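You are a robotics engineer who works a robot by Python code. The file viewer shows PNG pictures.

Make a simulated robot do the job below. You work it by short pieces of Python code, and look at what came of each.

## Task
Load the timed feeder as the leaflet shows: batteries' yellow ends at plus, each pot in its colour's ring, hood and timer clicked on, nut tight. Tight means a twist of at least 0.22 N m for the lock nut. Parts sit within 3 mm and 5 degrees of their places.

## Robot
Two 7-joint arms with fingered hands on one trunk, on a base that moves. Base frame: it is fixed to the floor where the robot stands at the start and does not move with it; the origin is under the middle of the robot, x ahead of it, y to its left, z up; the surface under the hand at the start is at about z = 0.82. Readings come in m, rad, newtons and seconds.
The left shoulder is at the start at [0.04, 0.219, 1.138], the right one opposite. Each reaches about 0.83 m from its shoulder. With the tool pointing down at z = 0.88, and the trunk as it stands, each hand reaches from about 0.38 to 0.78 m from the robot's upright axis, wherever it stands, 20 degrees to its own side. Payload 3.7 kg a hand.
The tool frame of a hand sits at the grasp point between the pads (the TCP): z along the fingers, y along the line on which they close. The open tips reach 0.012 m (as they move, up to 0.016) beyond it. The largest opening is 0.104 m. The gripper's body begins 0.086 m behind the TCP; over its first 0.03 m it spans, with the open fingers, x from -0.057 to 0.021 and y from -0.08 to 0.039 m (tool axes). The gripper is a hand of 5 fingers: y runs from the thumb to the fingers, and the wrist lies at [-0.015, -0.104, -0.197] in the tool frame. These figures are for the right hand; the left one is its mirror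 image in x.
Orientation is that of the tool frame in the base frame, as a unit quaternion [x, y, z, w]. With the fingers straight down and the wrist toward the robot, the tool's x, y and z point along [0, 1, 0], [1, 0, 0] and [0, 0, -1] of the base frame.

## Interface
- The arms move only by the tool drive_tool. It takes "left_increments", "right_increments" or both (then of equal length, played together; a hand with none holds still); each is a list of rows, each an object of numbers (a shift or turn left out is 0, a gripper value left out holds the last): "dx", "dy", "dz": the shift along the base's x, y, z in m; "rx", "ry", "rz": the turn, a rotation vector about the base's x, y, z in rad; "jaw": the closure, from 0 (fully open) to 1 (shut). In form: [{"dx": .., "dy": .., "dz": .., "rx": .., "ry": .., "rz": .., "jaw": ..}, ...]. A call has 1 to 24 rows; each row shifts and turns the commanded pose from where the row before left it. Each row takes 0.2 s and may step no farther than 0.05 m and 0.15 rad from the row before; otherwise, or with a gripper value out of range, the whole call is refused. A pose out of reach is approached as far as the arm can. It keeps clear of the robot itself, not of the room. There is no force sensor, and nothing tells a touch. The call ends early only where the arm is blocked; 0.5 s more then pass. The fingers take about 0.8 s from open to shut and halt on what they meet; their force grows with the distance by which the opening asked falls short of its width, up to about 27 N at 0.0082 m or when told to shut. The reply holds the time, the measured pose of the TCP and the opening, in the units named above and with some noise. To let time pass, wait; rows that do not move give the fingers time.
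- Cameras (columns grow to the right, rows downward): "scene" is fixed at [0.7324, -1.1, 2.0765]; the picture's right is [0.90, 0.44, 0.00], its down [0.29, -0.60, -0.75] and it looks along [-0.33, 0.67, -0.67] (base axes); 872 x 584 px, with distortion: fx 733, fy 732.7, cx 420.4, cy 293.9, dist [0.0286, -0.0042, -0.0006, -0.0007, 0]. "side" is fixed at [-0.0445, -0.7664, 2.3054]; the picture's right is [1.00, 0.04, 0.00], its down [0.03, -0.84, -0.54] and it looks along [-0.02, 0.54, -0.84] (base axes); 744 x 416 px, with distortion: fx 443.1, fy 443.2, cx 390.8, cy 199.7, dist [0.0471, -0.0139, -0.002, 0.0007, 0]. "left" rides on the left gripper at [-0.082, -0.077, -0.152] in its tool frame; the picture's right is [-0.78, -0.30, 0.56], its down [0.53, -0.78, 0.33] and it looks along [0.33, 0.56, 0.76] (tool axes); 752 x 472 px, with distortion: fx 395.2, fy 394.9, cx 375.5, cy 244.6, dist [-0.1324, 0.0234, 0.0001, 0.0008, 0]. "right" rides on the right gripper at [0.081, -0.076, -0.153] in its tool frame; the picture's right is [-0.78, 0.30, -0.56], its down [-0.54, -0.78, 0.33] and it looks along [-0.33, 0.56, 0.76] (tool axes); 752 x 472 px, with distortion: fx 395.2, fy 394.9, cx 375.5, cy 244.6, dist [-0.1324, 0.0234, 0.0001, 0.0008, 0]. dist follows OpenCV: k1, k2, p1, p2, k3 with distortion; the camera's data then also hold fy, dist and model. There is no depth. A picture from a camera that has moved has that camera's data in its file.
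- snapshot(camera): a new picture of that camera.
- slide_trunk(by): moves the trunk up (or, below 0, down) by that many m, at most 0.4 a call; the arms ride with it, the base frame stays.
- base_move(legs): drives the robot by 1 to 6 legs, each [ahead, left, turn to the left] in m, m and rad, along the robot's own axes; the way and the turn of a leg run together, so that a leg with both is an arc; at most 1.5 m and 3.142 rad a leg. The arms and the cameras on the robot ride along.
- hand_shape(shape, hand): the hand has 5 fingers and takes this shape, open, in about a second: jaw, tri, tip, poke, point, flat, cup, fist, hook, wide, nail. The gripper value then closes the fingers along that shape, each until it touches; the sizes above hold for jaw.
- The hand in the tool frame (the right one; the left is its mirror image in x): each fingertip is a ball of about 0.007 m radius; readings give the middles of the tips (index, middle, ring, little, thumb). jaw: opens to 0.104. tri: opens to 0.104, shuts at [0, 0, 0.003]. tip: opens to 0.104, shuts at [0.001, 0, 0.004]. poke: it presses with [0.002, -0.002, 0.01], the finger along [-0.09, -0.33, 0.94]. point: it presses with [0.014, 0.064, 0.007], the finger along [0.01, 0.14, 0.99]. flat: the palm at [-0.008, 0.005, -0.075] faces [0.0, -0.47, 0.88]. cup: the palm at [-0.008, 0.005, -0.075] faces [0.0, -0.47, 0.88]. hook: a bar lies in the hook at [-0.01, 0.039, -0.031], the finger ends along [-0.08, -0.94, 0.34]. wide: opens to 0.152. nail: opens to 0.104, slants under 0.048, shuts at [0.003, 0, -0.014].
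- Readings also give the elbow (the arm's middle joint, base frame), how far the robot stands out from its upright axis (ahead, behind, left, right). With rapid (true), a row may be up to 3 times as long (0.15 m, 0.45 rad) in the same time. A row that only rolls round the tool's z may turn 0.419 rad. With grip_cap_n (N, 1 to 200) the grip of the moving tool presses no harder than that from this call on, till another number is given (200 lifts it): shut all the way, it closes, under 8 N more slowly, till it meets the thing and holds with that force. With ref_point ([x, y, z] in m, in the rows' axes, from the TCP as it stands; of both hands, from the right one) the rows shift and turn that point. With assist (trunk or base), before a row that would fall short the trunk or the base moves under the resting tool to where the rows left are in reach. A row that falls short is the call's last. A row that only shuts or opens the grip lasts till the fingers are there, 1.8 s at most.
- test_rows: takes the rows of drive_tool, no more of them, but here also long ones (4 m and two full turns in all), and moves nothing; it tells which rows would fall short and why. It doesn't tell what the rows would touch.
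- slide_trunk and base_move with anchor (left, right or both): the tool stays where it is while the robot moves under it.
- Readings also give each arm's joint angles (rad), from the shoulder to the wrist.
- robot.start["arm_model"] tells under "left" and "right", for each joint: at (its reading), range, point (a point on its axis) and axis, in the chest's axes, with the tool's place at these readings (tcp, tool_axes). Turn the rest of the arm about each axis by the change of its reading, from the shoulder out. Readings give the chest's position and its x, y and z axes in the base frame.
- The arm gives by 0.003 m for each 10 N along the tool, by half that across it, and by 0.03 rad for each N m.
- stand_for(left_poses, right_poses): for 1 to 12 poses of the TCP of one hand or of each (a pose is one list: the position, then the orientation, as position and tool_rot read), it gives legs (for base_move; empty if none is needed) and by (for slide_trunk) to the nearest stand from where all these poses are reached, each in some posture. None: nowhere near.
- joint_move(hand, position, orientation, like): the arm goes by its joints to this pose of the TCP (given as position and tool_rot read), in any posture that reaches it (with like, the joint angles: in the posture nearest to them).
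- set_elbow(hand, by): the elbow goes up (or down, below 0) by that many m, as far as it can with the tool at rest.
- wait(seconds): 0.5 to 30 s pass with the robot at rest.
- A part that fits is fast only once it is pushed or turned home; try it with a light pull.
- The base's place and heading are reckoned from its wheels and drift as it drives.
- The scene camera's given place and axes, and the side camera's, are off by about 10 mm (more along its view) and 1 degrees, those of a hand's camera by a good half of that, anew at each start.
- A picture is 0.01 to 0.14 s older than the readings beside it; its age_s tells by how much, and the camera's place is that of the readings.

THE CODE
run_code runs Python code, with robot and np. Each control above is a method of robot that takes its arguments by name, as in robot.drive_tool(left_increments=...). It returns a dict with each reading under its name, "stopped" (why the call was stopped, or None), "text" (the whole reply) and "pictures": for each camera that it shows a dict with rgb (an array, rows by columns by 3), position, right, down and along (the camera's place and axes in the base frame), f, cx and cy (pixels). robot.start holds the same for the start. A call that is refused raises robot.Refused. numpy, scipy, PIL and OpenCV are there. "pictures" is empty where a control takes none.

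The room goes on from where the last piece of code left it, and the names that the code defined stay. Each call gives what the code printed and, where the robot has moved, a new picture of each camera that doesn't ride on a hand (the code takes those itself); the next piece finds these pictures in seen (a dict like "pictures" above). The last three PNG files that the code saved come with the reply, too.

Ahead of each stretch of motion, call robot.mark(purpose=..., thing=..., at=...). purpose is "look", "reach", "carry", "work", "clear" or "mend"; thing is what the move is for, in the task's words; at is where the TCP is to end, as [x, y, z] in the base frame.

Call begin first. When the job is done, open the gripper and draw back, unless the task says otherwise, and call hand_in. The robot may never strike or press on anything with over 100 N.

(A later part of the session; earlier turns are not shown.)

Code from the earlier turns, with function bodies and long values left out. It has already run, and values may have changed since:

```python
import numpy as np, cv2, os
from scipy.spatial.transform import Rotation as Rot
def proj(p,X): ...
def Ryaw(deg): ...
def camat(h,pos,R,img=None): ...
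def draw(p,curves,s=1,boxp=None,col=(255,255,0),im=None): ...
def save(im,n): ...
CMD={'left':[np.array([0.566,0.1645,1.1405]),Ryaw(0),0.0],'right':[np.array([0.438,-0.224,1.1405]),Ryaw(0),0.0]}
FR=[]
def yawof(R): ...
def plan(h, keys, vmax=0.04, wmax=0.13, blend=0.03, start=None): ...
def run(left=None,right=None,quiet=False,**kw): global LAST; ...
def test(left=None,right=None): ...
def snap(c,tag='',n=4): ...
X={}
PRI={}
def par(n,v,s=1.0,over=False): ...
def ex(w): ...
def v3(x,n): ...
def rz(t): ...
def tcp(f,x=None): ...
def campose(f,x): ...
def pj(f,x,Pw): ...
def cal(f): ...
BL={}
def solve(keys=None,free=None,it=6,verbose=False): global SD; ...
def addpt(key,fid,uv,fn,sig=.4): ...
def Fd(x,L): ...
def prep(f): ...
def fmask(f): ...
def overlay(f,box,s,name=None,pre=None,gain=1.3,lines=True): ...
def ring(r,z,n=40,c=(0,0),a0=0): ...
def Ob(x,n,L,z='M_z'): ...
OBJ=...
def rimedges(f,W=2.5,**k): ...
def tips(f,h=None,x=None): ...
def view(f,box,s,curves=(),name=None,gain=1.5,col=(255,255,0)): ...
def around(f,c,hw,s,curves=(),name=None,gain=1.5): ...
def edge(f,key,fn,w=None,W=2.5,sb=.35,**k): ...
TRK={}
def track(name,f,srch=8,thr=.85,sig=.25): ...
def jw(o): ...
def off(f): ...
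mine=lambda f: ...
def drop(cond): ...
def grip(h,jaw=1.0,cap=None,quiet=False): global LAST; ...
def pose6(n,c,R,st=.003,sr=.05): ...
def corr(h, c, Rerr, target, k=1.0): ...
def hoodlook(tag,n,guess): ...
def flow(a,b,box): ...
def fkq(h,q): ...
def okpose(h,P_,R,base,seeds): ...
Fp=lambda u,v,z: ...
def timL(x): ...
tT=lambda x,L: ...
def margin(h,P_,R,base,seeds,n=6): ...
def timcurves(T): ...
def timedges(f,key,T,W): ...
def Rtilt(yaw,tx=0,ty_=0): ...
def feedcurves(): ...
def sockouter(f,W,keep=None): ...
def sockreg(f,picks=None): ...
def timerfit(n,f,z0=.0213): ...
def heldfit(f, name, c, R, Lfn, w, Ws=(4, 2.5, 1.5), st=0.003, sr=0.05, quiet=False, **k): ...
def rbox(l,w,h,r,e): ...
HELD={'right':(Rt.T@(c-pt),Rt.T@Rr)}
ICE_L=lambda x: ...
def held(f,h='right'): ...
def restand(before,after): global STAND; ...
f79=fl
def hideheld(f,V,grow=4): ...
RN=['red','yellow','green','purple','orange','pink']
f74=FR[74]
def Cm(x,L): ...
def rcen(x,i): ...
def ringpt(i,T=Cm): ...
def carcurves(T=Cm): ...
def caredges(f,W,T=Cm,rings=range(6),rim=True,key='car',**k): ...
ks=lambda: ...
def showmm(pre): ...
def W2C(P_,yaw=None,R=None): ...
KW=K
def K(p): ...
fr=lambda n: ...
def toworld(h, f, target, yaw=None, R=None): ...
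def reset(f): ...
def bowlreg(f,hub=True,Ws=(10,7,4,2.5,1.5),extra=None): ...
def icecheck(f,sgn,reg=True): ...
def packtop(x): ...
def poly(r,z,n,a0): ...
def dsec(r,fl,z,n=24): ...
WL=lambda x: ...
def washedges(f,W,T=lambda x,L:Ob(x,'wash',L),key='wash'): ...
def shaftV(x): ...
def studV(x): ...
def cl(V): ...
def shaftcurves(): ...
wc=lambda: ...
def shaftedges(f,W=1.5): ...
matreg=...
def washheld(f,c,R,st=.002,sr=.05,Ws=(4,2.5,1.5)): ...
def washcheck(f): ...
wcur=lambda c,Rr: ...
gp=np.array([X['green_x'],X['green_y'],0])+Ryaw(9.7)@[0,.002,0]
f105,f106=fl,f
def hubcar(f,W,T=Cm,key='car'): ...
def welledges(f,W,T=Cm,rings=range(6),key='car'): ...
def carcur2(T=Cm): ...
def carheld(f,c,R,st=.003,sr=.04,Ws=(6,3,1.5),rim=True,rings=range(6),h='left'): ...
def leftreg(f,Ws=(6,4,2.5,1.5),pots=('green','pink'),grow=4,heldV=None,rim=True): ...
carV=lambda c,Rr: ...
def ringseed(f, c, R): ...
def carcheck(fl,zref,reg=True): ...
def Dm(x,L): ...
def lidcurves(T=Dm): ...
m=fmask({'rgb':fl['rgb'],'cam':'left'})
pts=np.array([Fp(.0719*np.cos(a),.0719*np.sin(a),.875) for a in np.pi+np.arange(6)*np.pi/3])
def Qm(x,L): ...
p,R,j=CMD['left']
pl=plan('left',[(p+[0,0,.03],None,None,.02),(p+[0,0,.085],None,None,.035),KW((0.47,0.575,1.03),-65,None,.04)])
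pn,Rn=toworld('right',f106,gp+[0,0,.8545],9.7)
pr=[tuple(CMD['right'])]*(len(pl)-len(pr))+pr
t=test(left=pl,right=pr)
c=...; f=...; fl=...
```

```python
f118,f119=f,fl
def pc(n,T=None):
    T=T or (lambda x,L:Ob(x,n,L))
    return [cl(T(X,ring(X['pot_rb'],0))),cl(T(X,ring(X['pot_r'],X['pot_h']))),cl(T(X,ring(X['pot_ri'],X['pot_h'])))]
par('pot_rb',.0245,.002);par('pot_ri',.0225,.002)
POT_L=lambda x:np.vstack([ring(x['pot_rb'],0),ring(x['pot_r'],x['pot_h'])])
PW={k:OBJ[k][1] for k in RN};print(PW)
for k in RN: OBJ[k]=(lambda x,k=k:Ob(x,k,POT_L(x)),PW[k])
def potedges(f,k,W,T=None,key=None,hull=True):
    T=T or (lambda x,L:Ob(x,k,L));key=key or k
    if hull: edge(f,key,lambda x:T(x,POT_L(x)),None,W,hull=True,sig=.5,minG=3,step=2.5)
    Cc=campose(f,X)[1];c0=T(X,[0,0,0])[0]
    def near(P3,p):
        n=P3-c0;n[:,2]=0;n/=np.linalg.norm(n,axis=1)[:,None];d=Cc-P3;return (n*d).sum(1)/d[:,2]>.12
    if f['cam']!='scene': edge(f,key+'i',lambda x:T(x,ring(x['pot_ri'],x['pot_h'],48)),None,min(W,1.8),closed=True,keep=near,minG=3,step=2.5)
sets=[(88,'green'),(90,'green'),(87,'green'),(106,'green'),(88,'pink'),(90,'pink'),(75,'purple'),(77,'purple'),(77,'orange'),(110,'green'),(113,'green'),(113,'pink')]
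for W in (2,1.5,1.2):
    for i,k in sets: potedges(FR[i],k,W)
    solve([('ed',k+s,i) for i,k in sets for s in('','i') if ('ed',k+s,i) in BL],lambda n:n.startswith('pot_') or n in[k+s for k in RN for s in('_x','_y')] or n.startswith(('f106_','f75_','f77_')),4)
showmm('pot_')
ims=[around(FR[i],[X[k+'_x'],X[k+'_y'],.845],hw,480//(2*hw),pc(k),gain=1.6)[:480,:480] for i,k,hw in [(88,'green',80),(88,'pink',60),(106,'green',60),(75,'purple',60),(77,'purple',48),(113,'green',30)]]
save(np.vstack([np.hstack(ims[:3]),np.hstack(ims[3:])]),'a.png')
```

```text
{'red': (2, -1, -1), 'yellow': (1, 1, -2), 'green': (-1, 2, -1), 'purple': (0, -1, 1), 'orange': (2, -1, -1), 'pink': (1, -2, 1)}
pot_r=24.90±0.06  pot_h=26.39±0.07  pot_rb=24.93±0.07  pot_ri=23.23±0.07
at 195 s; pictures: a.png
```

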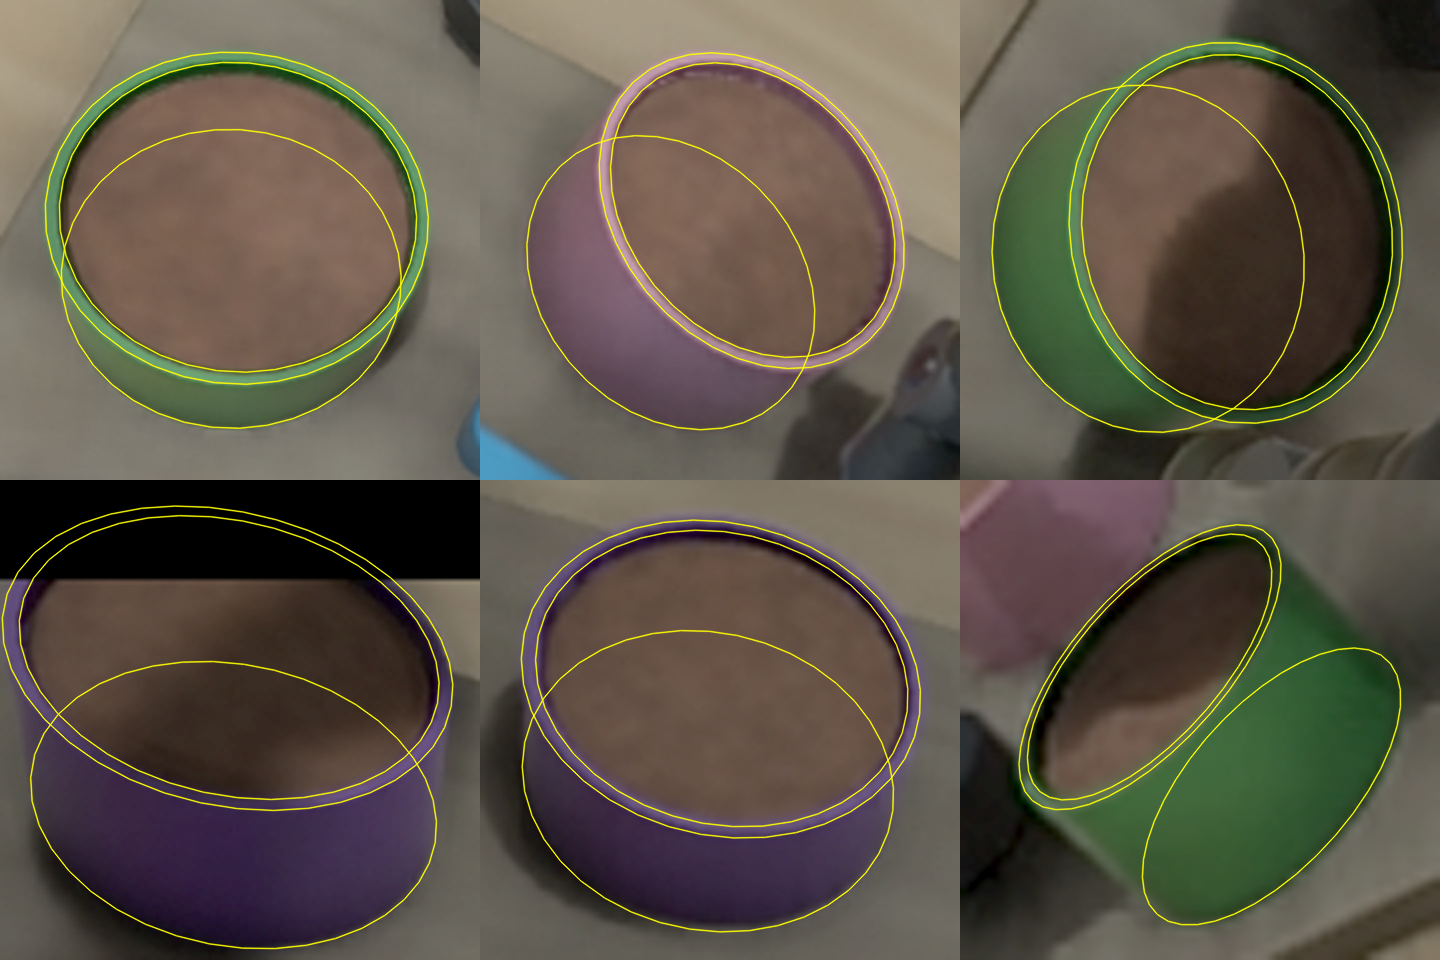

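```python
PLACED=[]
def potV(c,R=np.eye(3)): return POT_L(X)@R.T+c
def wellc(k): return Qm(X,[*rcen(X,RN.index(k)),-X['C_wd']])[0]
def potheld(f,k,c,R,st=.0015,sr=.015,Ws=(3,2,1.3),h='right'):
    n=f"Hp{f['id']}";T=pose6(n,c,R,st,sr)
    for W in Ws:
        potedges(f,k,W,T,n);solve([q for q in mine(f) if str(q[1]).startswith(n)],lambda m:m.startswith(n+'_'),4)
    cc=v3(X,n+'_p');RR=ex(v3(X,n+'_r'))@R;pt,Rt=tcp(f)
    if h: HELD[h]=(Rt.T@(cc-pt),Rt.T@RR)
    print(k,'pot',cc,'tilt',np.round(np.degrees(RR[:2,2]),2),'in tool',np.round(Rt.T@(cc-pt)*1e3,1),'sd',np.round([SD[f'{n}_p{i}']*1e3 for i in range(3)],2),'n',[len(BL[q][0](X)) for q in mine(f) if str(q[1]).startswith(n)])
    return cc,RR
def qwatch(tag=''):
    # the left camera: where the carousel stands against the bowl
    f=snap('left','watch '+tag);fr=lambda n:n.startswith(f"f{f['id']}_")
    for k in PLACED: hideheld(f,potV(wellc(k)),3)
    if sum(track(k,f,10,.8) for k in TRK): solve(mine(f),fr,4)
    for W in (3,1.5): rimedges(f,W);sockouter(f,W);solve(mine(f),fr,4)
    for n in('Q_x','Q_y','Q_th'): PRI[n]=(X[n],PRI[n][1])
    for W in (3,1.5):
        caredges(f,W,Qm,rim=False,key='Hq');solve([k for k in mine(f) if k[1].startswith('Hq')],lambda n:n in('Q_x','Q_y','Q_th'),4)
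    print('carousel - place',np.round((Qm(X,[0,0,0])[0]-Fp(0,0,X['Q_z']))@rz(X['F_th'])*1e3,1),'turn',round((np.degrees(X['Q_th']-X['F_th'])+360)%360-180,2))
    return f
def ringreg(f,k,holding=True,Ws=(10,6,3,1.5)):
    f.pop('mask',None);m0=fmask(f).copy();fr=lambda n:n.startswith(f"f{f['id']}_");ks=lambda:[q for q in mine(f) if not str(q[1]).startswith('Hp')]
    for W in Ws:
        f['mask']=m0.copy()
        if holding: c,Rr=held(f);hideheld(f,potV(c,Rr),3)
        for q in PLACED: hideheld(f,potV(wellc(q)),3+int(W>3)*3)
        hideheld(f,Fd(X,np.vstack([ring(.017,X['Q_z']),ring(.017,.889),ring(.005,.924)])),3)
        caredges(f,W,Qm,rim=False,key='Hr');rimedges(f,min(W,4)) if W<10 else None
        solve(ks(),fr,4)
    drop(lambda q:q[2]==f['id'] and q[1] in('rimo','rimi')) if sum(len(BL[q][0](X)) for q in ks() if q[1].startswith('Hr'))>120 and False else None
    f['mask']=m0;o=off(f);print({q[1]:(len(BL[q][0](X)),round(float(np.sqrt(np.mean(BL[q][0](X)**2))),2)) for q in ks() if q[0]=='ed'});return o
def potshow(f,k,c,Rr,name='a.png'):
    i=RN.index(k);box=(235,215,455,435)
    im=view(f,box,4,[cl(Qm(X,ring(X['C_wr'],0,48,rcen(X,i)))),cl(Qm(X,ring(X['C_ro'],0,48,rcen(X,i))))],gain=1.4)
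    draw(cal(f),pc(k,lambda x,L:L@Rr.T+c)[:2],4,box,im=im,col=(0,255,255))
    o=cv2.resize(overlay(f,(0,0,752,472),1) if False else view(f,(0,0,752,472),1,carcurves(Qm)[:6]+feedcurves()[:1]),None,fx=1,fy=1)
    pad=np.zeros((880,752,3),np.uint8);pad[:472]=o;save(np.hstack([im,pad]),name)
qwatch('empty')
c,Rr=potheld(f118,'green',np.array([X['green_x'],X['green_y'],X['M_z']]),np.eye(3))
def carry(k,c,yawp,via,oplace=(-.0012,.0008,.0015),lift=(0,0)):
    pt=np.array(CMD['right'][0]);Rp=Ryaw(yawp)
    tgt=wellc(k)+[0,0,X['C_wd']+.006]-Rp@HELD['right'][0]-np.array(oplace)
    pn,Rn=W2C(tgt,yawp)
    keys=[(pt+[0,0,.02],None,None,.015),(pt+[lift[0],lift[1],.075],None,None,.035)]+[KW(v[:3],v[3],None,.046) for v in via]+[(pn+[0,0,.035],Rn,None,.035),(pn,Rn,None,.014)]
    return plan('right',keys,wmax=.14)
pl=carry('green',c,9.7,[(0.53,0.185,0.945,9.7)],lift=(-.012,.025))
for q in pl: print(np.round(q[0],3),round(yawof(q[1]),1))
t=test(right=pl)
if 'short' not in t['text']:
    robot.mark(purpose='carry',thing='green pot',at=[float(v) for v in pl[-1][0]-[0,0,.0145]])
    r=run(right=pl);f=snap('right','green over ring');ringreg(f,'green')
    c,Rr=held(f);c,Rr=potheld(f,'green',c,Rr,st=.001);print('pot - well',np.round((c-wellc('green'))*1e3,1));potshow(f,'green',c,Rr)
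```

```text
carousel - place [-0.2 -0.2  0. ] turn 0.17
green pot [ 0.6507 -0.0279  0.8321] tilt [-0.22  0.36] in tool [-1.  -2.5 22.1] sd [0.36 0.3  0.74] n [66, 47]
[ 0.653 -0.018  0.857] 10.1
[ 0.652 -0.016  0.871] 10.1
[ 0.648 -0.007  0.896] 10.1
[0.639 0.01  0.921] 10.1
[0.62  0.041 0.931] 10.1
[0.598 0.078 0.934] 10.1
[0.576 0.115 0.938] 10.1
[0.554 0.152 0.941] 10.1
[0.533 0.188 0.942] 10.1
[0.52  0.218 0.935] 10.1
[0.514 0.233 0.923] 10.1
[0.514 0.235 0.91 ] 10.1
[0.514 0.235 0.898] 10.1
[0.514 0.235 0.894] 10.1
14 rows: every row is in reach
right fingertips at the last pose, as now bent (base frame): [[0.538, 0.247, 0.891], [0.542, 0.23, 0.891], [0.51, 0.208, 0.951], [0.511, 0.196, 0.957], [0.481, 0.228, 0.892]]
t 198.0 rows 14
right pos [0.5121 0.2339 0.896 ] err mm [-1.6 -0.8  2.2] rot err deg [ 0.   -0.    0.25] open 0.0415 q [1.283, 0.962, -1.382, 2.162, 0.759, -1.571, 1.491]
121 green over ring tcp [0.5131 0.2275 0.8968] yaw 9.84 tcp-cmd [-1.9  1.1  3.1] [0.17 0.02 0.14] read-cmd [-1.6 -0.8  2.2]
{'Hr0': (61, 0.12), 'Hr1': (39, 0.1), 'Hr2': (54, 0.14), 'Hr3': (115, 0.11), 'Hr4': (145, 0.13), 'Hr5': (96, 0.12), 'rimo': (84, 0.1), 'rimi': (83, 0.15)}
green pot [0.5121 0.2265 0.8757] tilt [-3.23  0.71] in tool [-0.9 -1.2 21.1] sd [0.31 0.26 0.64] n [59, 41]
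pot - well [ 0.6  0.7 16.9]
at 198 s; pictures: scene, side, a.png
```

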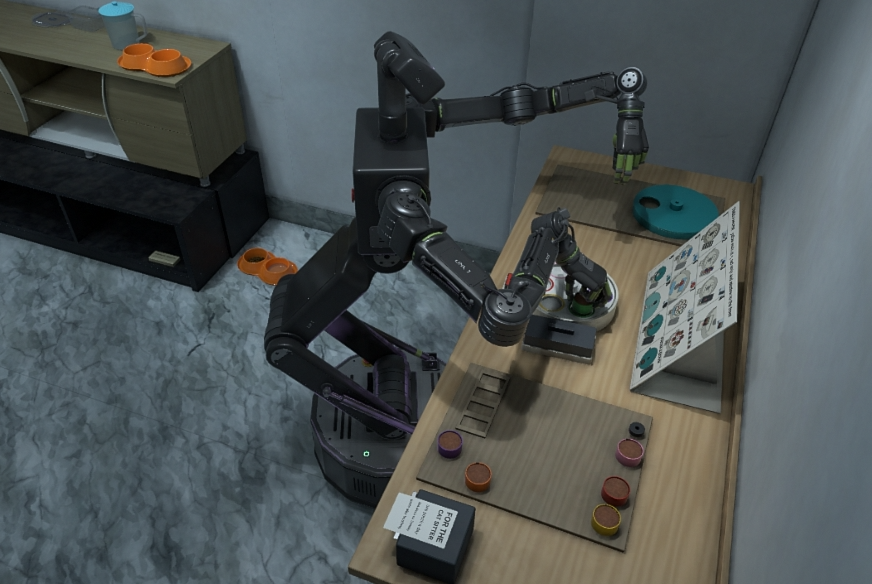

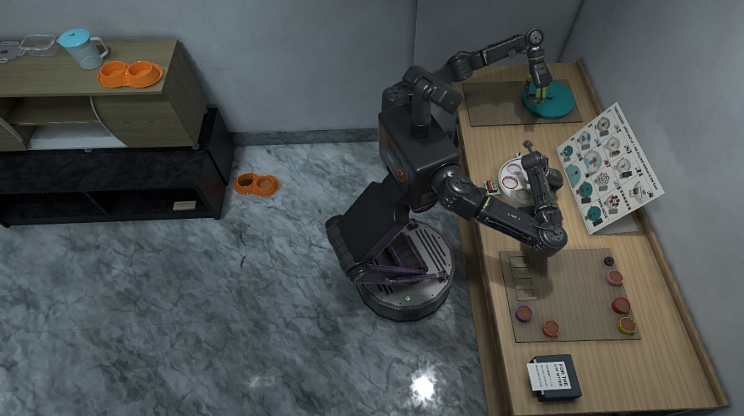

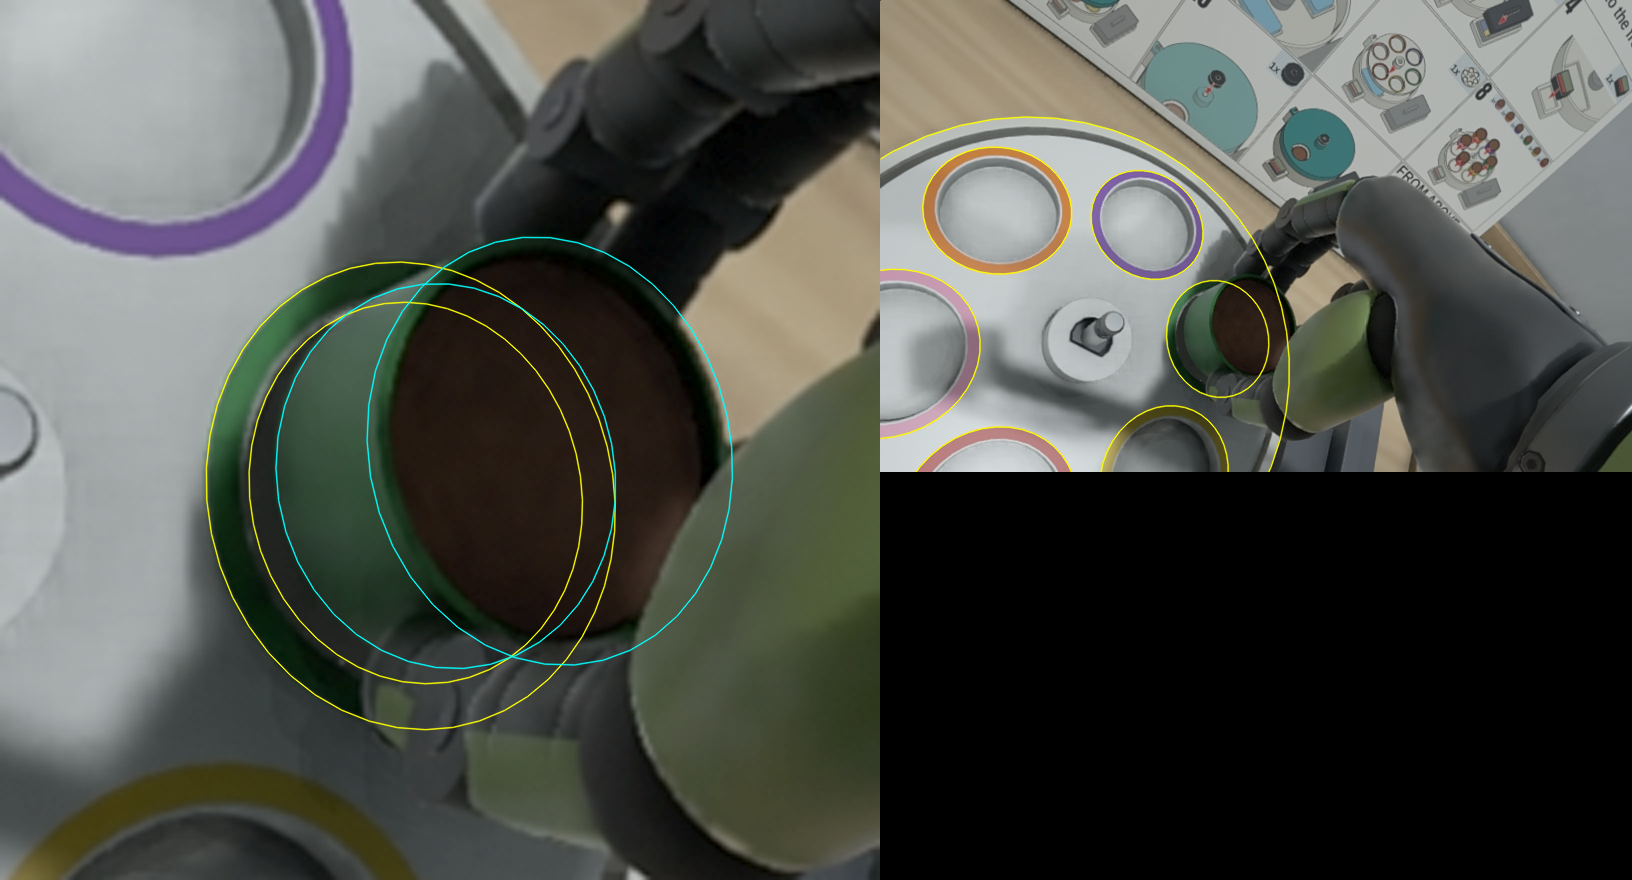

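```python
f121=f
def leftlook(tag,k):
    f=snap('left',tag,6);fr=lambda n:n.startswith(f"f{f['id']}_")
    ref=FR[120]
    for n in [m for m in X if m.startswith('f120_')]:
        prep(f);X[n.replace('f120_',f"f{f['id']}_")]=X[n]
    return f
fl=snap('left','green over ring',6)
print(sum(track(k,fl,10,.8) for k in TRK));solve(mine(fl),lambda n:n.startswith(f"f{fl['id']}_"),4)
for W in (2,1.5): rimedges(fl,W);caredges(fl,W,Qm,rings=(0,3,4,5),rim=False,key='Hr');sockouter(fl,W);solve(mine(fl),lambda n:n.startswith(f"f{fl['id']}_"),4)
off(fl)
u=np.round(pj(fl,X,c)[0]).astype(int);box=(u[0]-50,u[1]-50,u[0]+50,u[1]+40)
A=view(fl,box,8,[],gain=1.6);B=view(fl,box,8,pc('green',lambda x,L:L@Rr.T+c)[:2],gain=1.6);save(np.hstack([A,B]),'a.png')
A=view(f121,(280,250,440,410),5,[],gain=2.4);B=view(f118,(280,250,440,410),5,[],gain=2.0);save(np.hstack([A,B]),'b.png')
print(f121['read']['right_fingertips'])
```

```text
30
122 green over ring tcp [0.4711 0.5786 1.0324] yaw -65.07 tcp-cmd [1.1 3.6 2.4] [-0.57 -0.12 -0.08] read-cmd [2.5 0.3 2.3]
[[0.0098, 0.026, 0.0041], [-0.0092, 0.0261, 0.0041], [-0.025, -0.0053, -0.0652], [-0.0368, -0.0062, -0.0696], [0.0005, -0.0308, 0.0038]]
at 198 s; pictures: a.png, b.png
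```

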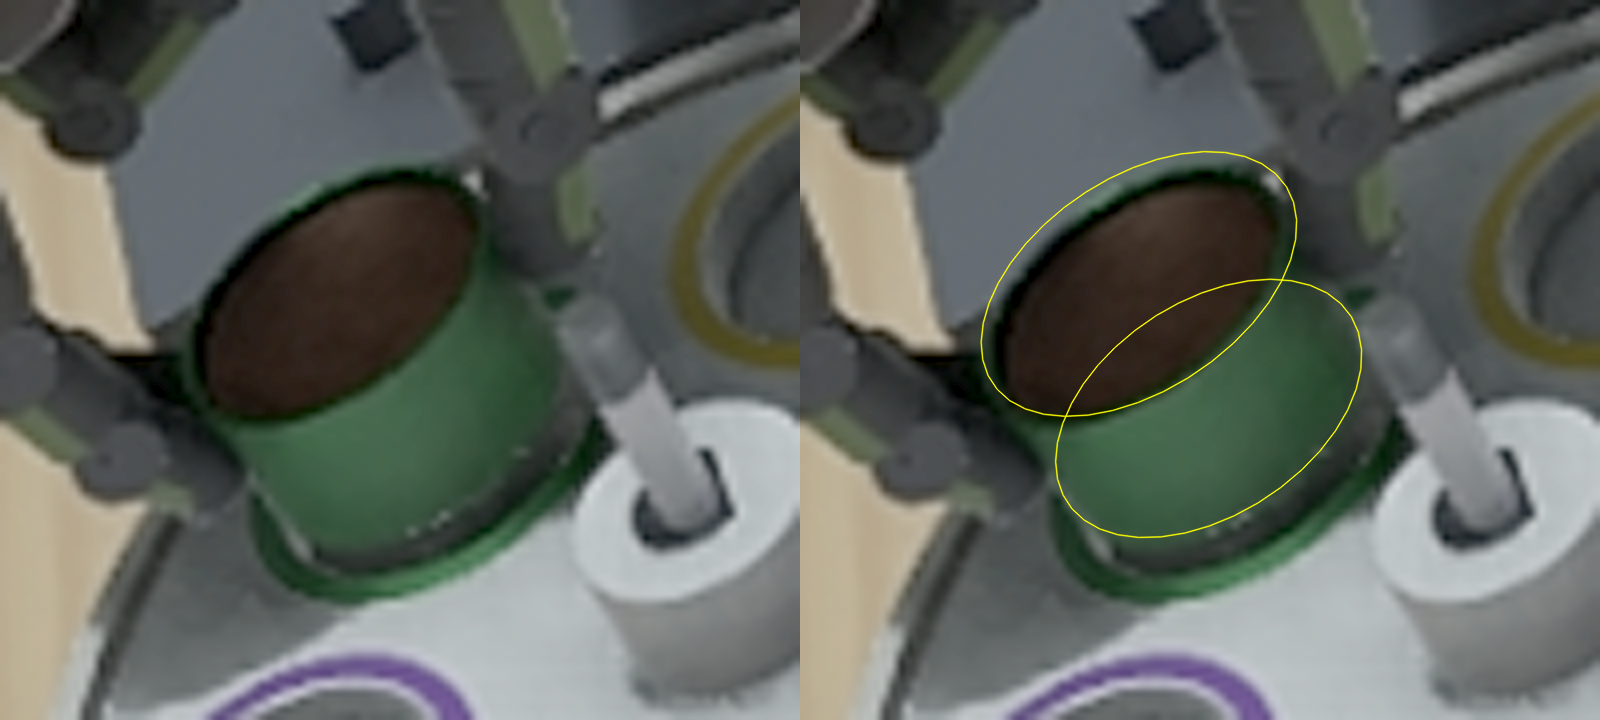

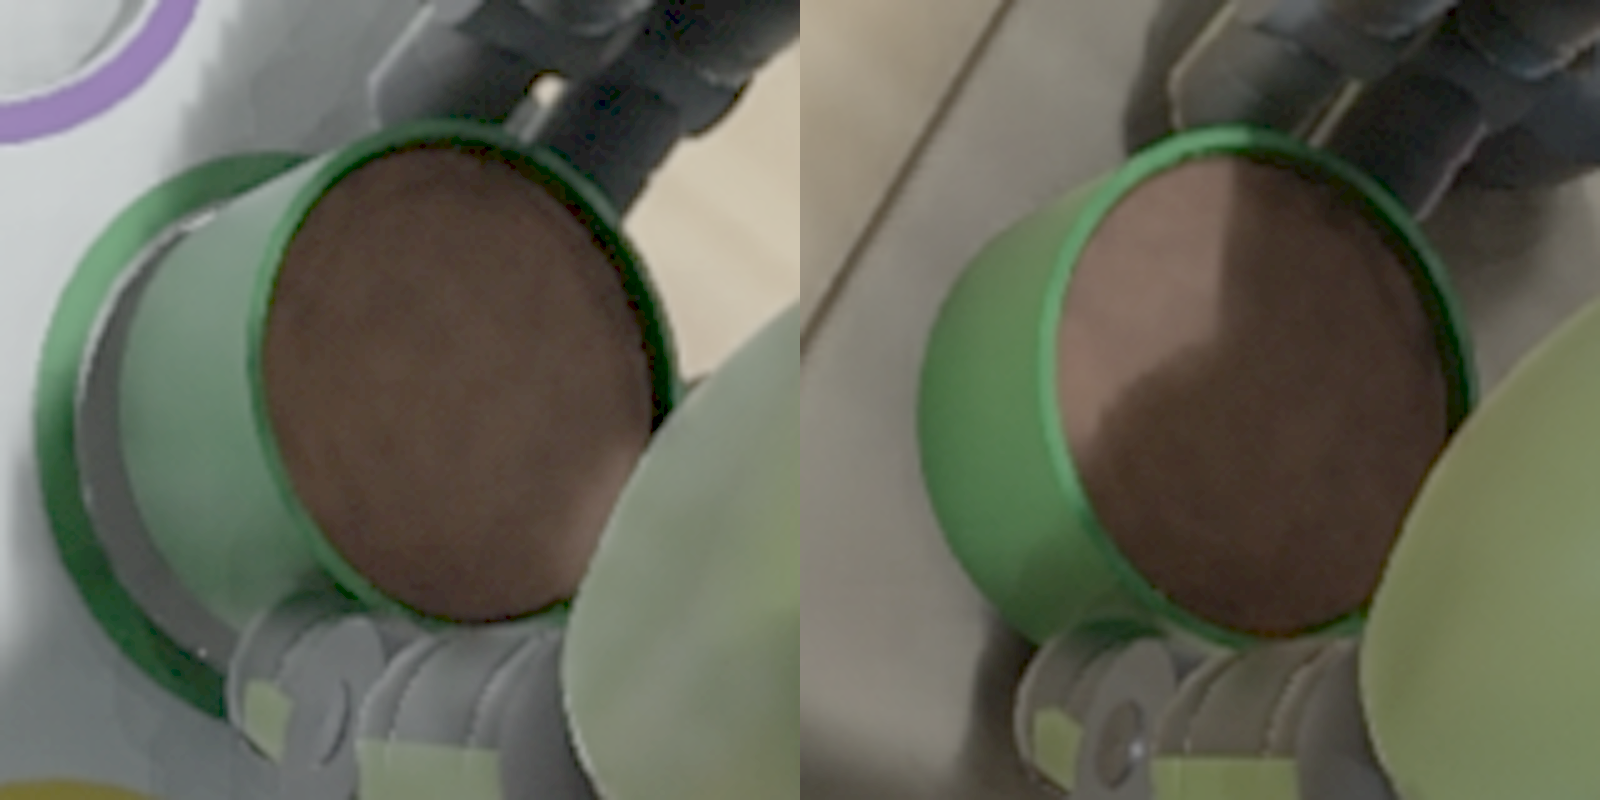

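```python
def leftreg2(fl,hideV=None,skip=()):
    fr=lambda n:n.startswith(f"f{fl['id']}_");m0=fmask(fl).copy()
    for q in PLACED: hideheld(fl,potV(wellc(q)),3)
    if hideV is not None: hideheld(fl,hideV,12)
    ks=lambda:[q for q in mine(fl) if not str(q[1]).startswith('Hp')]
    if sum(track(k,fl,10,.8) for k in TRK): solve(ks(),fr,4)
    for W in (2,1.5): rimedges(fl,W);caredges(fl,W,Qm,rings=[i for i in range(6) if RN[i] not in skip],rim=False,key='Hr');sockouter(fl,W);solve(ks(),fr,4)
    fl['mask']=m0
def pot2(f,fl,k,zin,Ws=(3,2,1.3),c=None,R=None):
    pt,Rt=tcp(f)
    if c is None: c=pt+Rt@np.array([HELD['right'][0][0],HELD['right'][0][1],zin]);R=np.eye(3)
    n=f"Hp{f['id']}";T=pose6(n,c,R,.0015,.025);PRI[n+'_p2']=(c[2],.0005)
    for W in Ws:
        potedges(f,k,W,T,n)
        if fl is not None: potedges(fl,k,min(W,1.8),T,n)
        solve([q for q in BL if str(q[1]).startswith(n)],lambda m:m.startswith(n+'_'),4)
    cc=v3(X,n+'_p');RR=ex(v3(X,n+'_r'))@R;HELD['right']=(Rt.T@(cc-pt),Rt.T@RR)
    print(k,'pot - well',np.round((cc-wellc(k))*1e3,1),'tilt',np.round(np.degrees(RR[:2,2]),2),'in tool',np.round(Rt.T@(cc-pt)*1e3,1),'sd',np.round([SD[f'{n}_p{i}']*1e3 for i in range(3)],2))
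    return cc,RR
def potshow(f,fl,k,c,Rr,name='a.png'):
    i=RN.index(k);box=(245,225,445,425);rings_=[cl(Qm(X,ring(X['C_wr'],0,48,rcen(X,i)))),cl(Qm(X,ring(X['C_ro'],0,48,rcen(X,i))))];P_=pc(k,lambda x,L:L@Rr.T+c)[:2]
    im=view(f,box,4,rings_,gain=1.7);draw(cal(f),P_,4,box,im=im,col=(0,255,255))
    u=np.round(pj(fl,X,c+[0,0,.008])[0]).astype(int);box=(u[0]-50,u[1]-50,u[0]+50,u[1]+50)
    B=view(fl,box,8,rings_[1:],gain=1.5);draw(cal(fl),P_,8,box,im=B,col=(0,255,255));save(np.hstack([im,B]),name)
f122=fl
HELD['right']=(np.array([-.0005,-.002,.0236]),np.eye(3))
c,Rr=pot2(f121,fl,'green',.0236);potshow(f121,fl,'green',c,Rr)
```

```text
green pot - well [ 1.8  0.  13.8] tilt [-2.62  0.12] in tool [-1.8 -0.1 24.2] sd [0.13 0.14 0.18]
at 198 s; pictures: a.png
```

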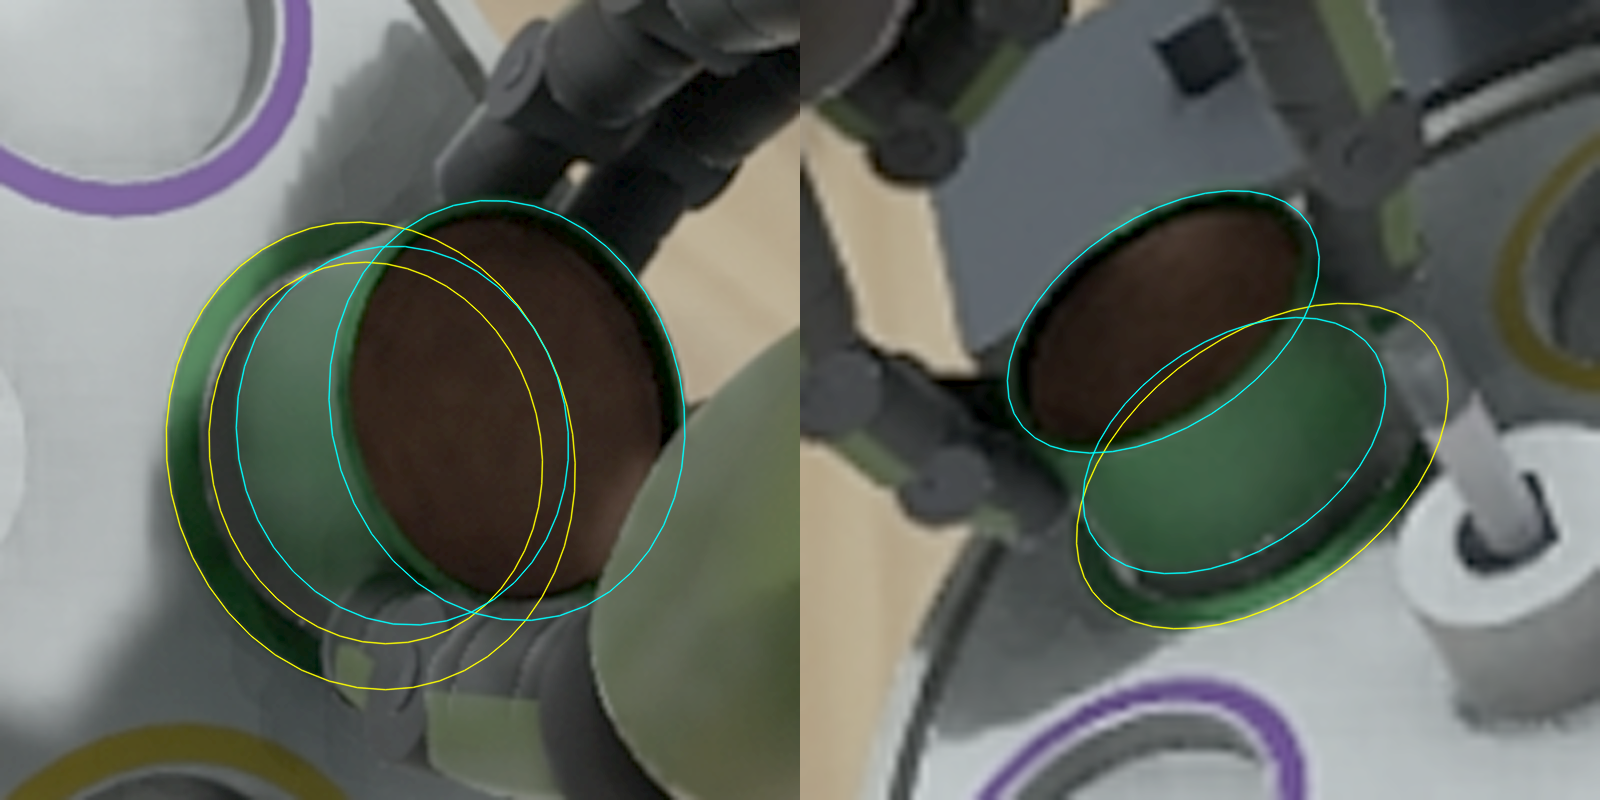

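```python
IW={'green':(.6,-1,0),'pink':(-.5,-.5,-1),'red':(-1,.5,.5),'yellow':(-1,-1,.5),'orange':(-1,-.3,.5),'purple':(.5,.5,-1)}
def potedges(f,k,W,T=None,key=None,hull=True):
    T=T or (lambda x,L:Ob(x,k,L));key=key or k
    if hull: edge(f,key,lambda x:T(x,POT_L(x)),None,W,hull=True,sig=.5,minG=3,step=2.5)
    Cc=campose(f,X)[1];c0=T(X,[0,0,0])[0]
    def near(P3,p):
        n=P3-c0;n[:,2]=0;n/=np.linalg.norm(n,axis=1)[:,None];d=Cc-P3;return (n*d).sum(1)/d[:,2]>.12
    if f['cam']!='scene': edge(f,key+'i',lambda x:T(x,ring(x['pot_ri'],x['pot_h'],48)),IW[k],W+.5,closed=True,keep=near,minG=2,step=2.5)
for W in (1.5,1.2):
    for i,k in sets: potedges(FR[i],k,W)
    solve([('ed',k+s,i) for i,k in sets for s in('','i') if ('ed',k+s,i) in BL],lambda n:n.startswith('pot_') or n in[k+s for k in RN for s in('_x','_y')] or n.startswith(('f106_','f75_','f77_')),4)
showmm('pot_')
HELD['right']=(np.array([-.0005,-.002,.0236]),np.eye(3))
c,Rr=pot2(f121,fl,'green',.0236);potshow(f121,fl,'green',c,Rr)
overlay(f121,(280,250,440,410),5,'b.png',pre='Hp',gain=2.)
```

```text
pot_r=24.91±0.06  pot_h=26.44±0.07  pot_rb=24.93±0.07  pot_ri=23.46±0.06
green pot - well [ 1.2  0.3 13.8] tilt [ 0.2  -0.74] in tool [-1.5 -0.6 24.2] sd [0.13 0.13 0.18]
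at 198 s; pictures: a.png, b.png
```

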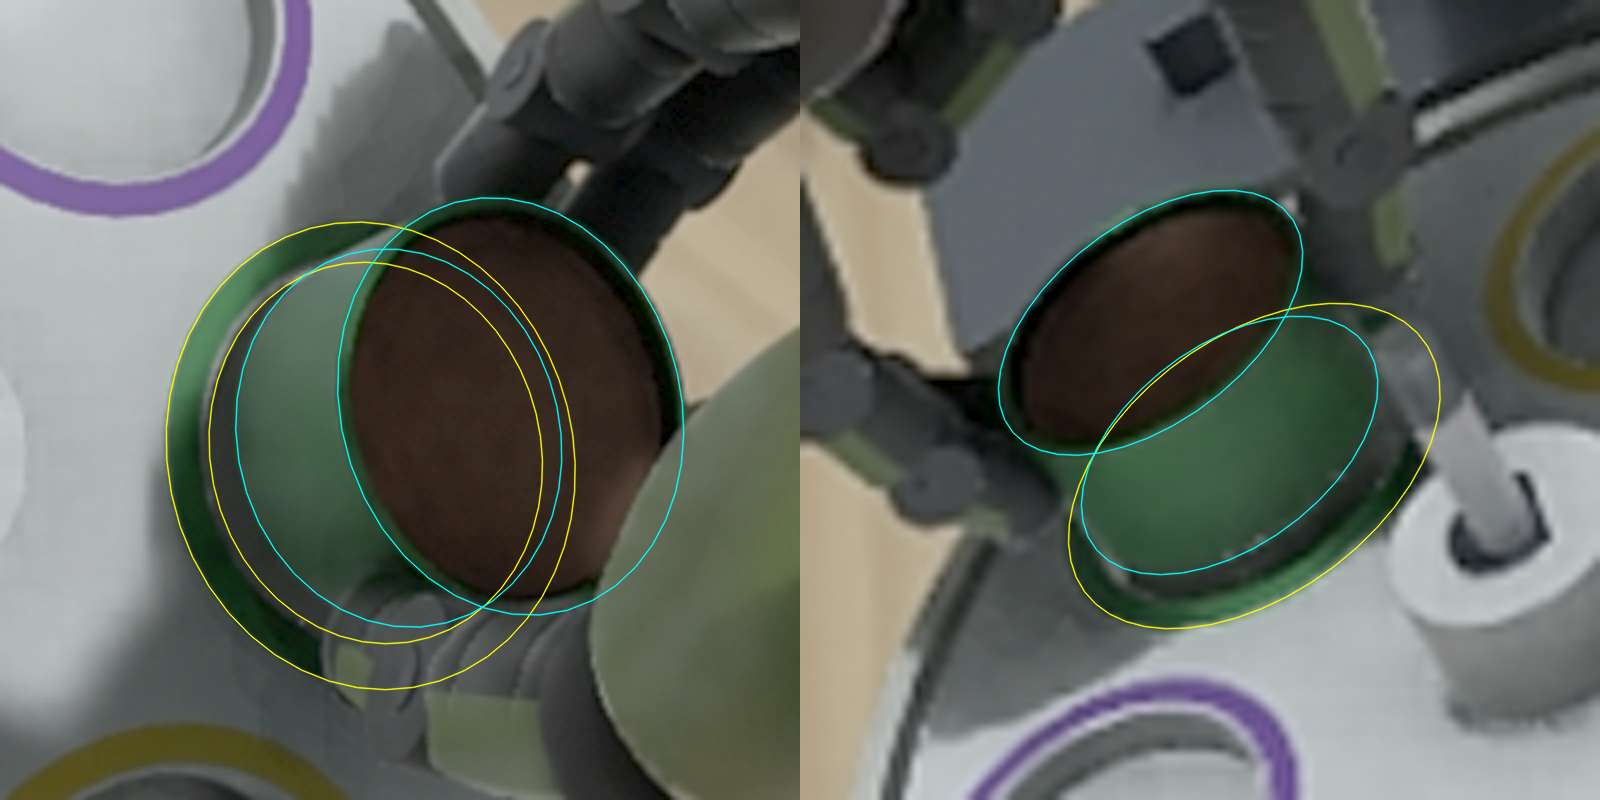

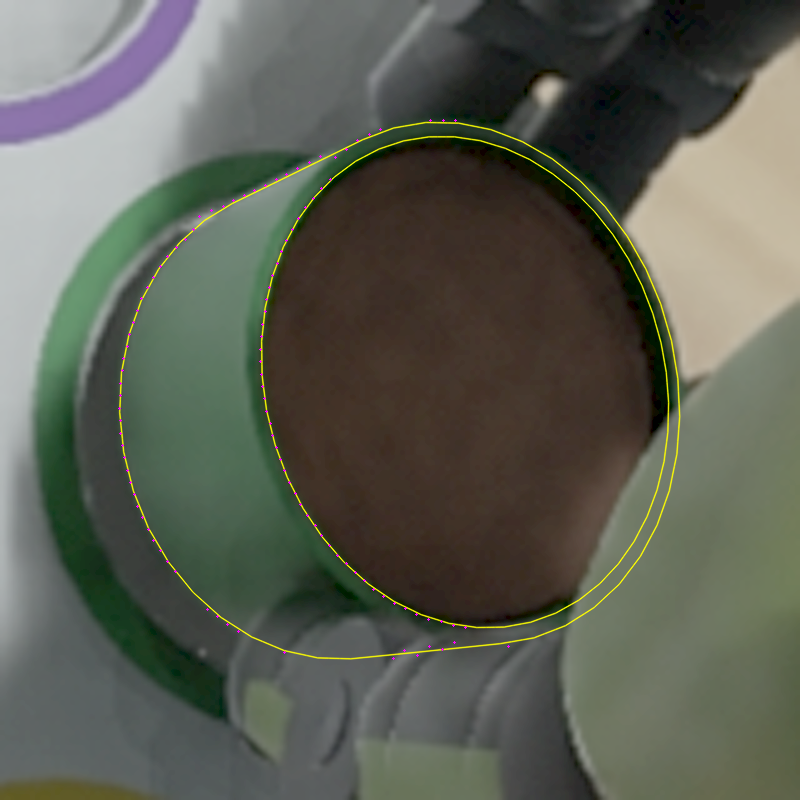

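```python
def lowerpot(k,c,Rr,extra=0.):
    w=Rot.from_matrix(Rr).as_rotvec();w[2]=0
    if np.linalg.norm(w)<np.radians(1.2): w*=0
    wc=wellc(k);h=c[2]-wc[2]
    p1,Rn=corr('right',c,ex(.7*w),wc+[0,0,max(h-.0015,X['C_wd']+.002)]);p2,_=corr('right',c,ex(.7*w),wc+[0,0,-extra]);j=CMD['right'][2]
    n=4;rows=[(p1,Rn,j)]+[(p1+(p2-p1)*s,Rn,j) for s in(.2,.5,.8,1.)]
    r=run(right=rows)
    f=snap('right',k+' in well');fl=snap('left',k+' in well',6);ringreg(f,k);c,Rr=held(f);leftreg2(fl,potV(c),(k,))
    c,Rr=pot2(f,fl,k,HELD['right'][0][2]);potshow(f,fl,k,c,Rr);return f,fl,c,Rr
f,fl,c,Rr=lowerpot('green',c,Rr,.0003)
```

```text
t 199.3 rows 5
right pos [0.5125 0.234  0.8823] err mm [ 0.  -0.4  2.6] rot err deg [ 0.26 -0.22  0.09] open 0.0415 q [1.253, 0.96, -1.396, 2.157, 0.723, -1.55, 1.504]
123 green in well tcp [0.5127 0.2266 0.8823] yaw 9.92 tcp-cmd [-1.   0.5  2.6] [ 0.23 -0.06  0.22] read-cmd [ 0.  -0.4  2.6]
{'Hr0': (63, 0.15), 'Hr1': (39, 0.11), 'Hr2': (48, 0.14), 'Hr3': (121, 0.11), 'Hr4': (153, 0.11), 'Hr5': (97, 0.14), 'rimo': (84, 0.1), 'rimi': (82, 0.13)}
green pot - well [ 2.4 -1.2  0.3] tilt [-2.49  0.22] in tool [-2.3  0.7 23.2] sd [0.14 0.15 0.21]
at 199 s; pictures: scene, side, a.png
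```

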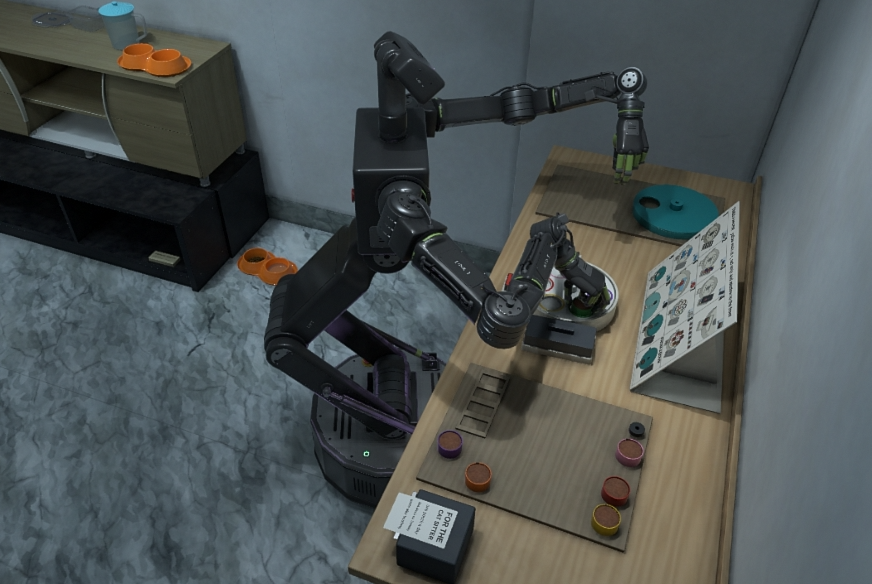

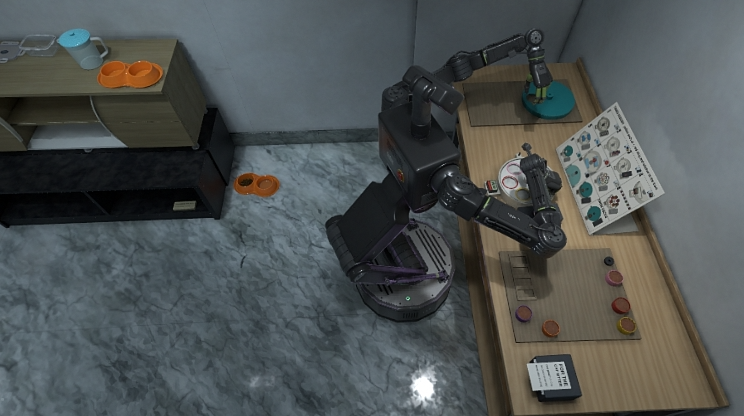

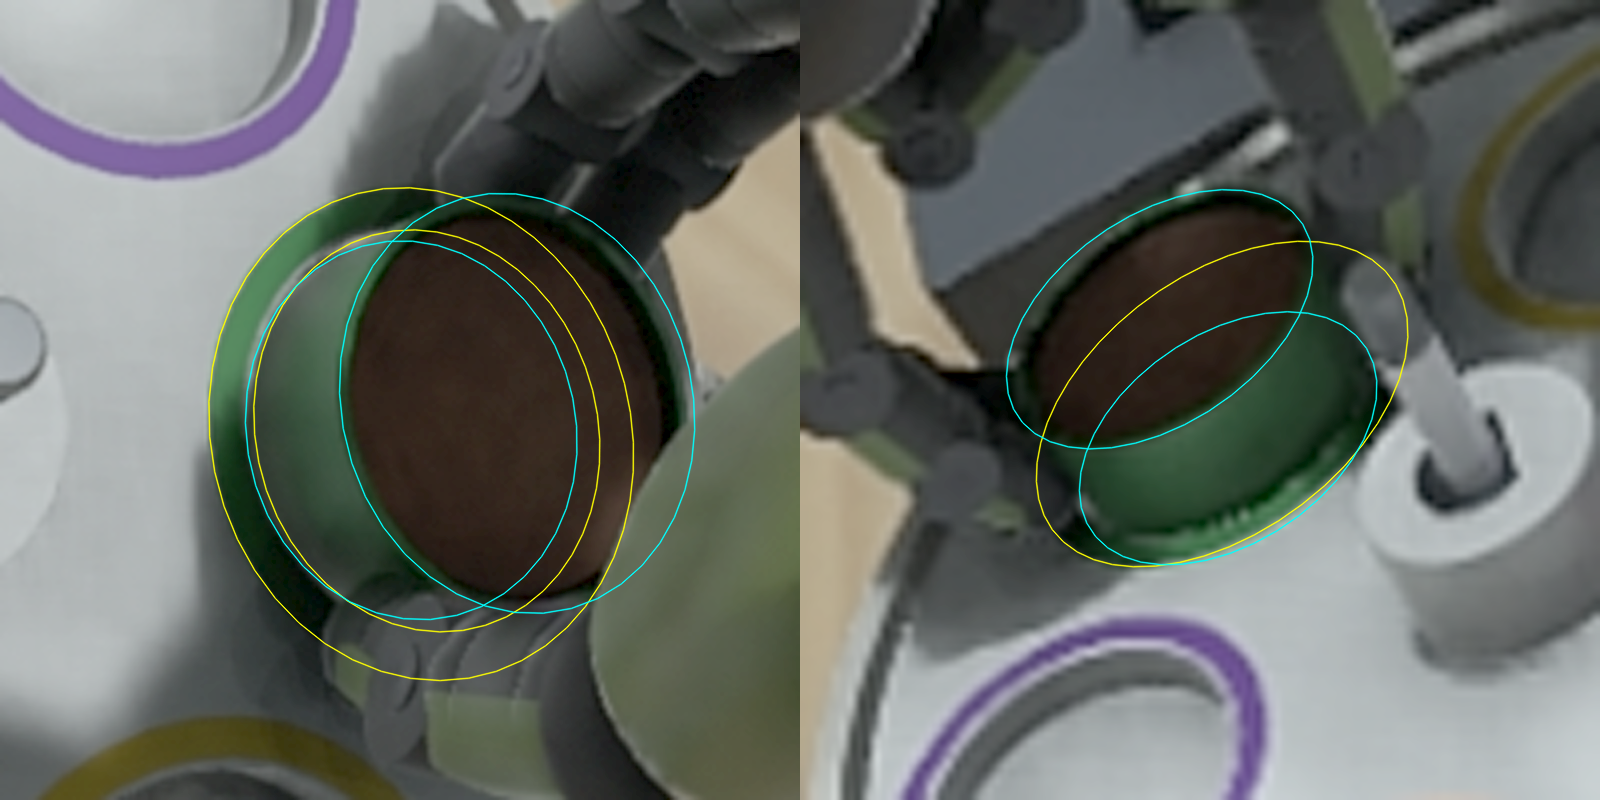

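```python
def release(k,op=.059):
    p=CMD['right'][0]
    robot.mark(purpose='clear',thing=k+' pot',at=[float(p[0]),float(p[1]),0.955])
    grip('right',jw(op),quiet=True);PLACED.append(k)
def potpath(k,yaw,via,zup=.075):
    p=np.array(CMD['right'][0]);g=np.array([X[k+'_x'],X[k+'_y'],0])+Ryaw(yaw)@[.0005,.002,0]
    keys=[(p+[0,0,.025],None,None,.018),(p+[0,0,zup],None,None,.035)]+[KW(v[:3],v[3],jw(.066),.047) for v in via]
    keys+=[KW(g+[0,0,.925],yaw,jw(.066),.045),KW(g+[0,0,.875],yaw,None,.028),KW(g+[0,0,.8532],yaw,None,.011)]
    return plan('right',keys,wmax=.14)
def scenecheck(names):
    s=snap('scene','check',6);out={}
    for k in names:
        n=f"Hs{k}{s['id']}";par(n+'_x',X[k+'_x'],.01,True);par(n+'_y',X[k+'_y'],.01,True);par(n+'_th',0,1e-7,True)
        for W in (3,1.5): edge(s,n,lambda x,n=n:Ob(x,n,POT_L(x)),PW[k],W,hull=True,sig=.5,step=2);solve([('ed',n,s['id'])],lambda m:m.startswith(n),3)
        out[k]=np.round([(X[n+'_x']-X[k+'_x'])*1e3,(X[n+'_y']-X[k+'_y'])*1e3],1).tolist()
    print('moved by (scene camera)',out);return out
def gripped(k):
    grip('right',1.0,12)
    f=snap('right',k+' gripped');others=[q for q in RN if q not in PLACED and q!=k]
    matreg(f,others,(6,3,2)) if others else None
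    pt,Rt=tcp(f);HELD['right']=(np.array([-.001,-.0015,pt[2]-X['M_z']]),np.eye(3))
    n=f"Hp{f['id']}";c=pt+Rt@HELD['right'][0];T=pose6(n,c,np.eye(3),.002,.004);PRI[n+'_p2']=(X['M_z'],.0003)
    for W in (4,2,1.3): potedges(f,k,W,T,n);solve([q for q in BL if str(q[1]).startswith(n)],lambda m:m.startswith(n+'_'),4)
    c=v3(X,n+'_p');HELD['right']=(Rt.T@(c-pt),Rt.T);print('in tool',np.round(HELD['right'][0]*1e3,1),'moved',np.round((c[:2]-[X[k+'_x'],X[k+'_y']])*1e3,1))
    view(f,(0,0,752,472),2,pc(k,lambda x,L:L+c)[:2],'r.png');return f,c
scenecheck(['yellow','red','pink','orange','purple'])
pl=potpath('yellow',-28,[(0.58,0.07,0.952,-3),(0.70,-0.245,0.945,-26)])
print(len(pl));t=test(right=pl)
if 'short' not in t['text']:
    release('green')
    pl=potpath('yellow',-28,[(0.58,0.07,0.952,-3),(0.70,-0.245,0.945,-26)])
    robot.mark(purpose='reach',thing='yellow pot',at=[float(v) for v in pl[-1][0]])
    r=run(right=pl)
    f=snap('right','yellow down');matreg(f,['yellow','red','pink'],(8,5,3,2));pt,Rt=tcp(f);print('pot in tool',np.round(Rt.T@(np.array([X['yellow_x'],X['yellow_y'],X['M_z']])-pt)*1e3,1))
    overlay(f,(0,0,752,472),2,'r.png')
    fq=qwatch('green placed');view(fq,(380,0,660,220),4,[cl(ring(X['pot_r'],X['pot_h'])+wellc(k)) for k in PLACED],'l.png')
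```

```text
moved by (scene camera) {'yellow': [-0.2, 0.6], 'red': [-0.0, 0.8], 'pink': [0.0, 0.9], 'orange': [0.4, 0.1], 'purple': [0.3, 0.4]}
21
21 rows: every row is in reach
right fingertips at the last pose, as now bent (base frame): [[0.752, -0.276, 0.851], [0.744, -0.293, 0.851], [0.708, -0.292, 0.92], [0.702, -0.303, 0.924], [0.697, -0.258, 0.852]]
t 205.3 rows 21
right pos [ 0.7259 -0.2725  0.8555] err mm [ 0.5 -1.   2.3] rot err deg [-0.08 -0.31  0.08] open 0.0668 q [1.098, 1.445, -1.314, 0.948, 1.257, -0.805, 0.667]
126 yellow down tcp [ 0.7244 -0.2812  0.855 ] yaw -27.71 tcp-cmd [1.7 0.1 1.8] [-0.02 -0.32  0.29] read-cmd [ 0.5 -1.   2.3]
{'yellow': (60, 0.35), 'red': (139, 0.26)}
pot in tool [-1.4 -3.5 24.4]
carousel - place [-0.3  0.1  0. ] turn 0.02
at 205 s; pictures: scene, side, r.png, l.png
```

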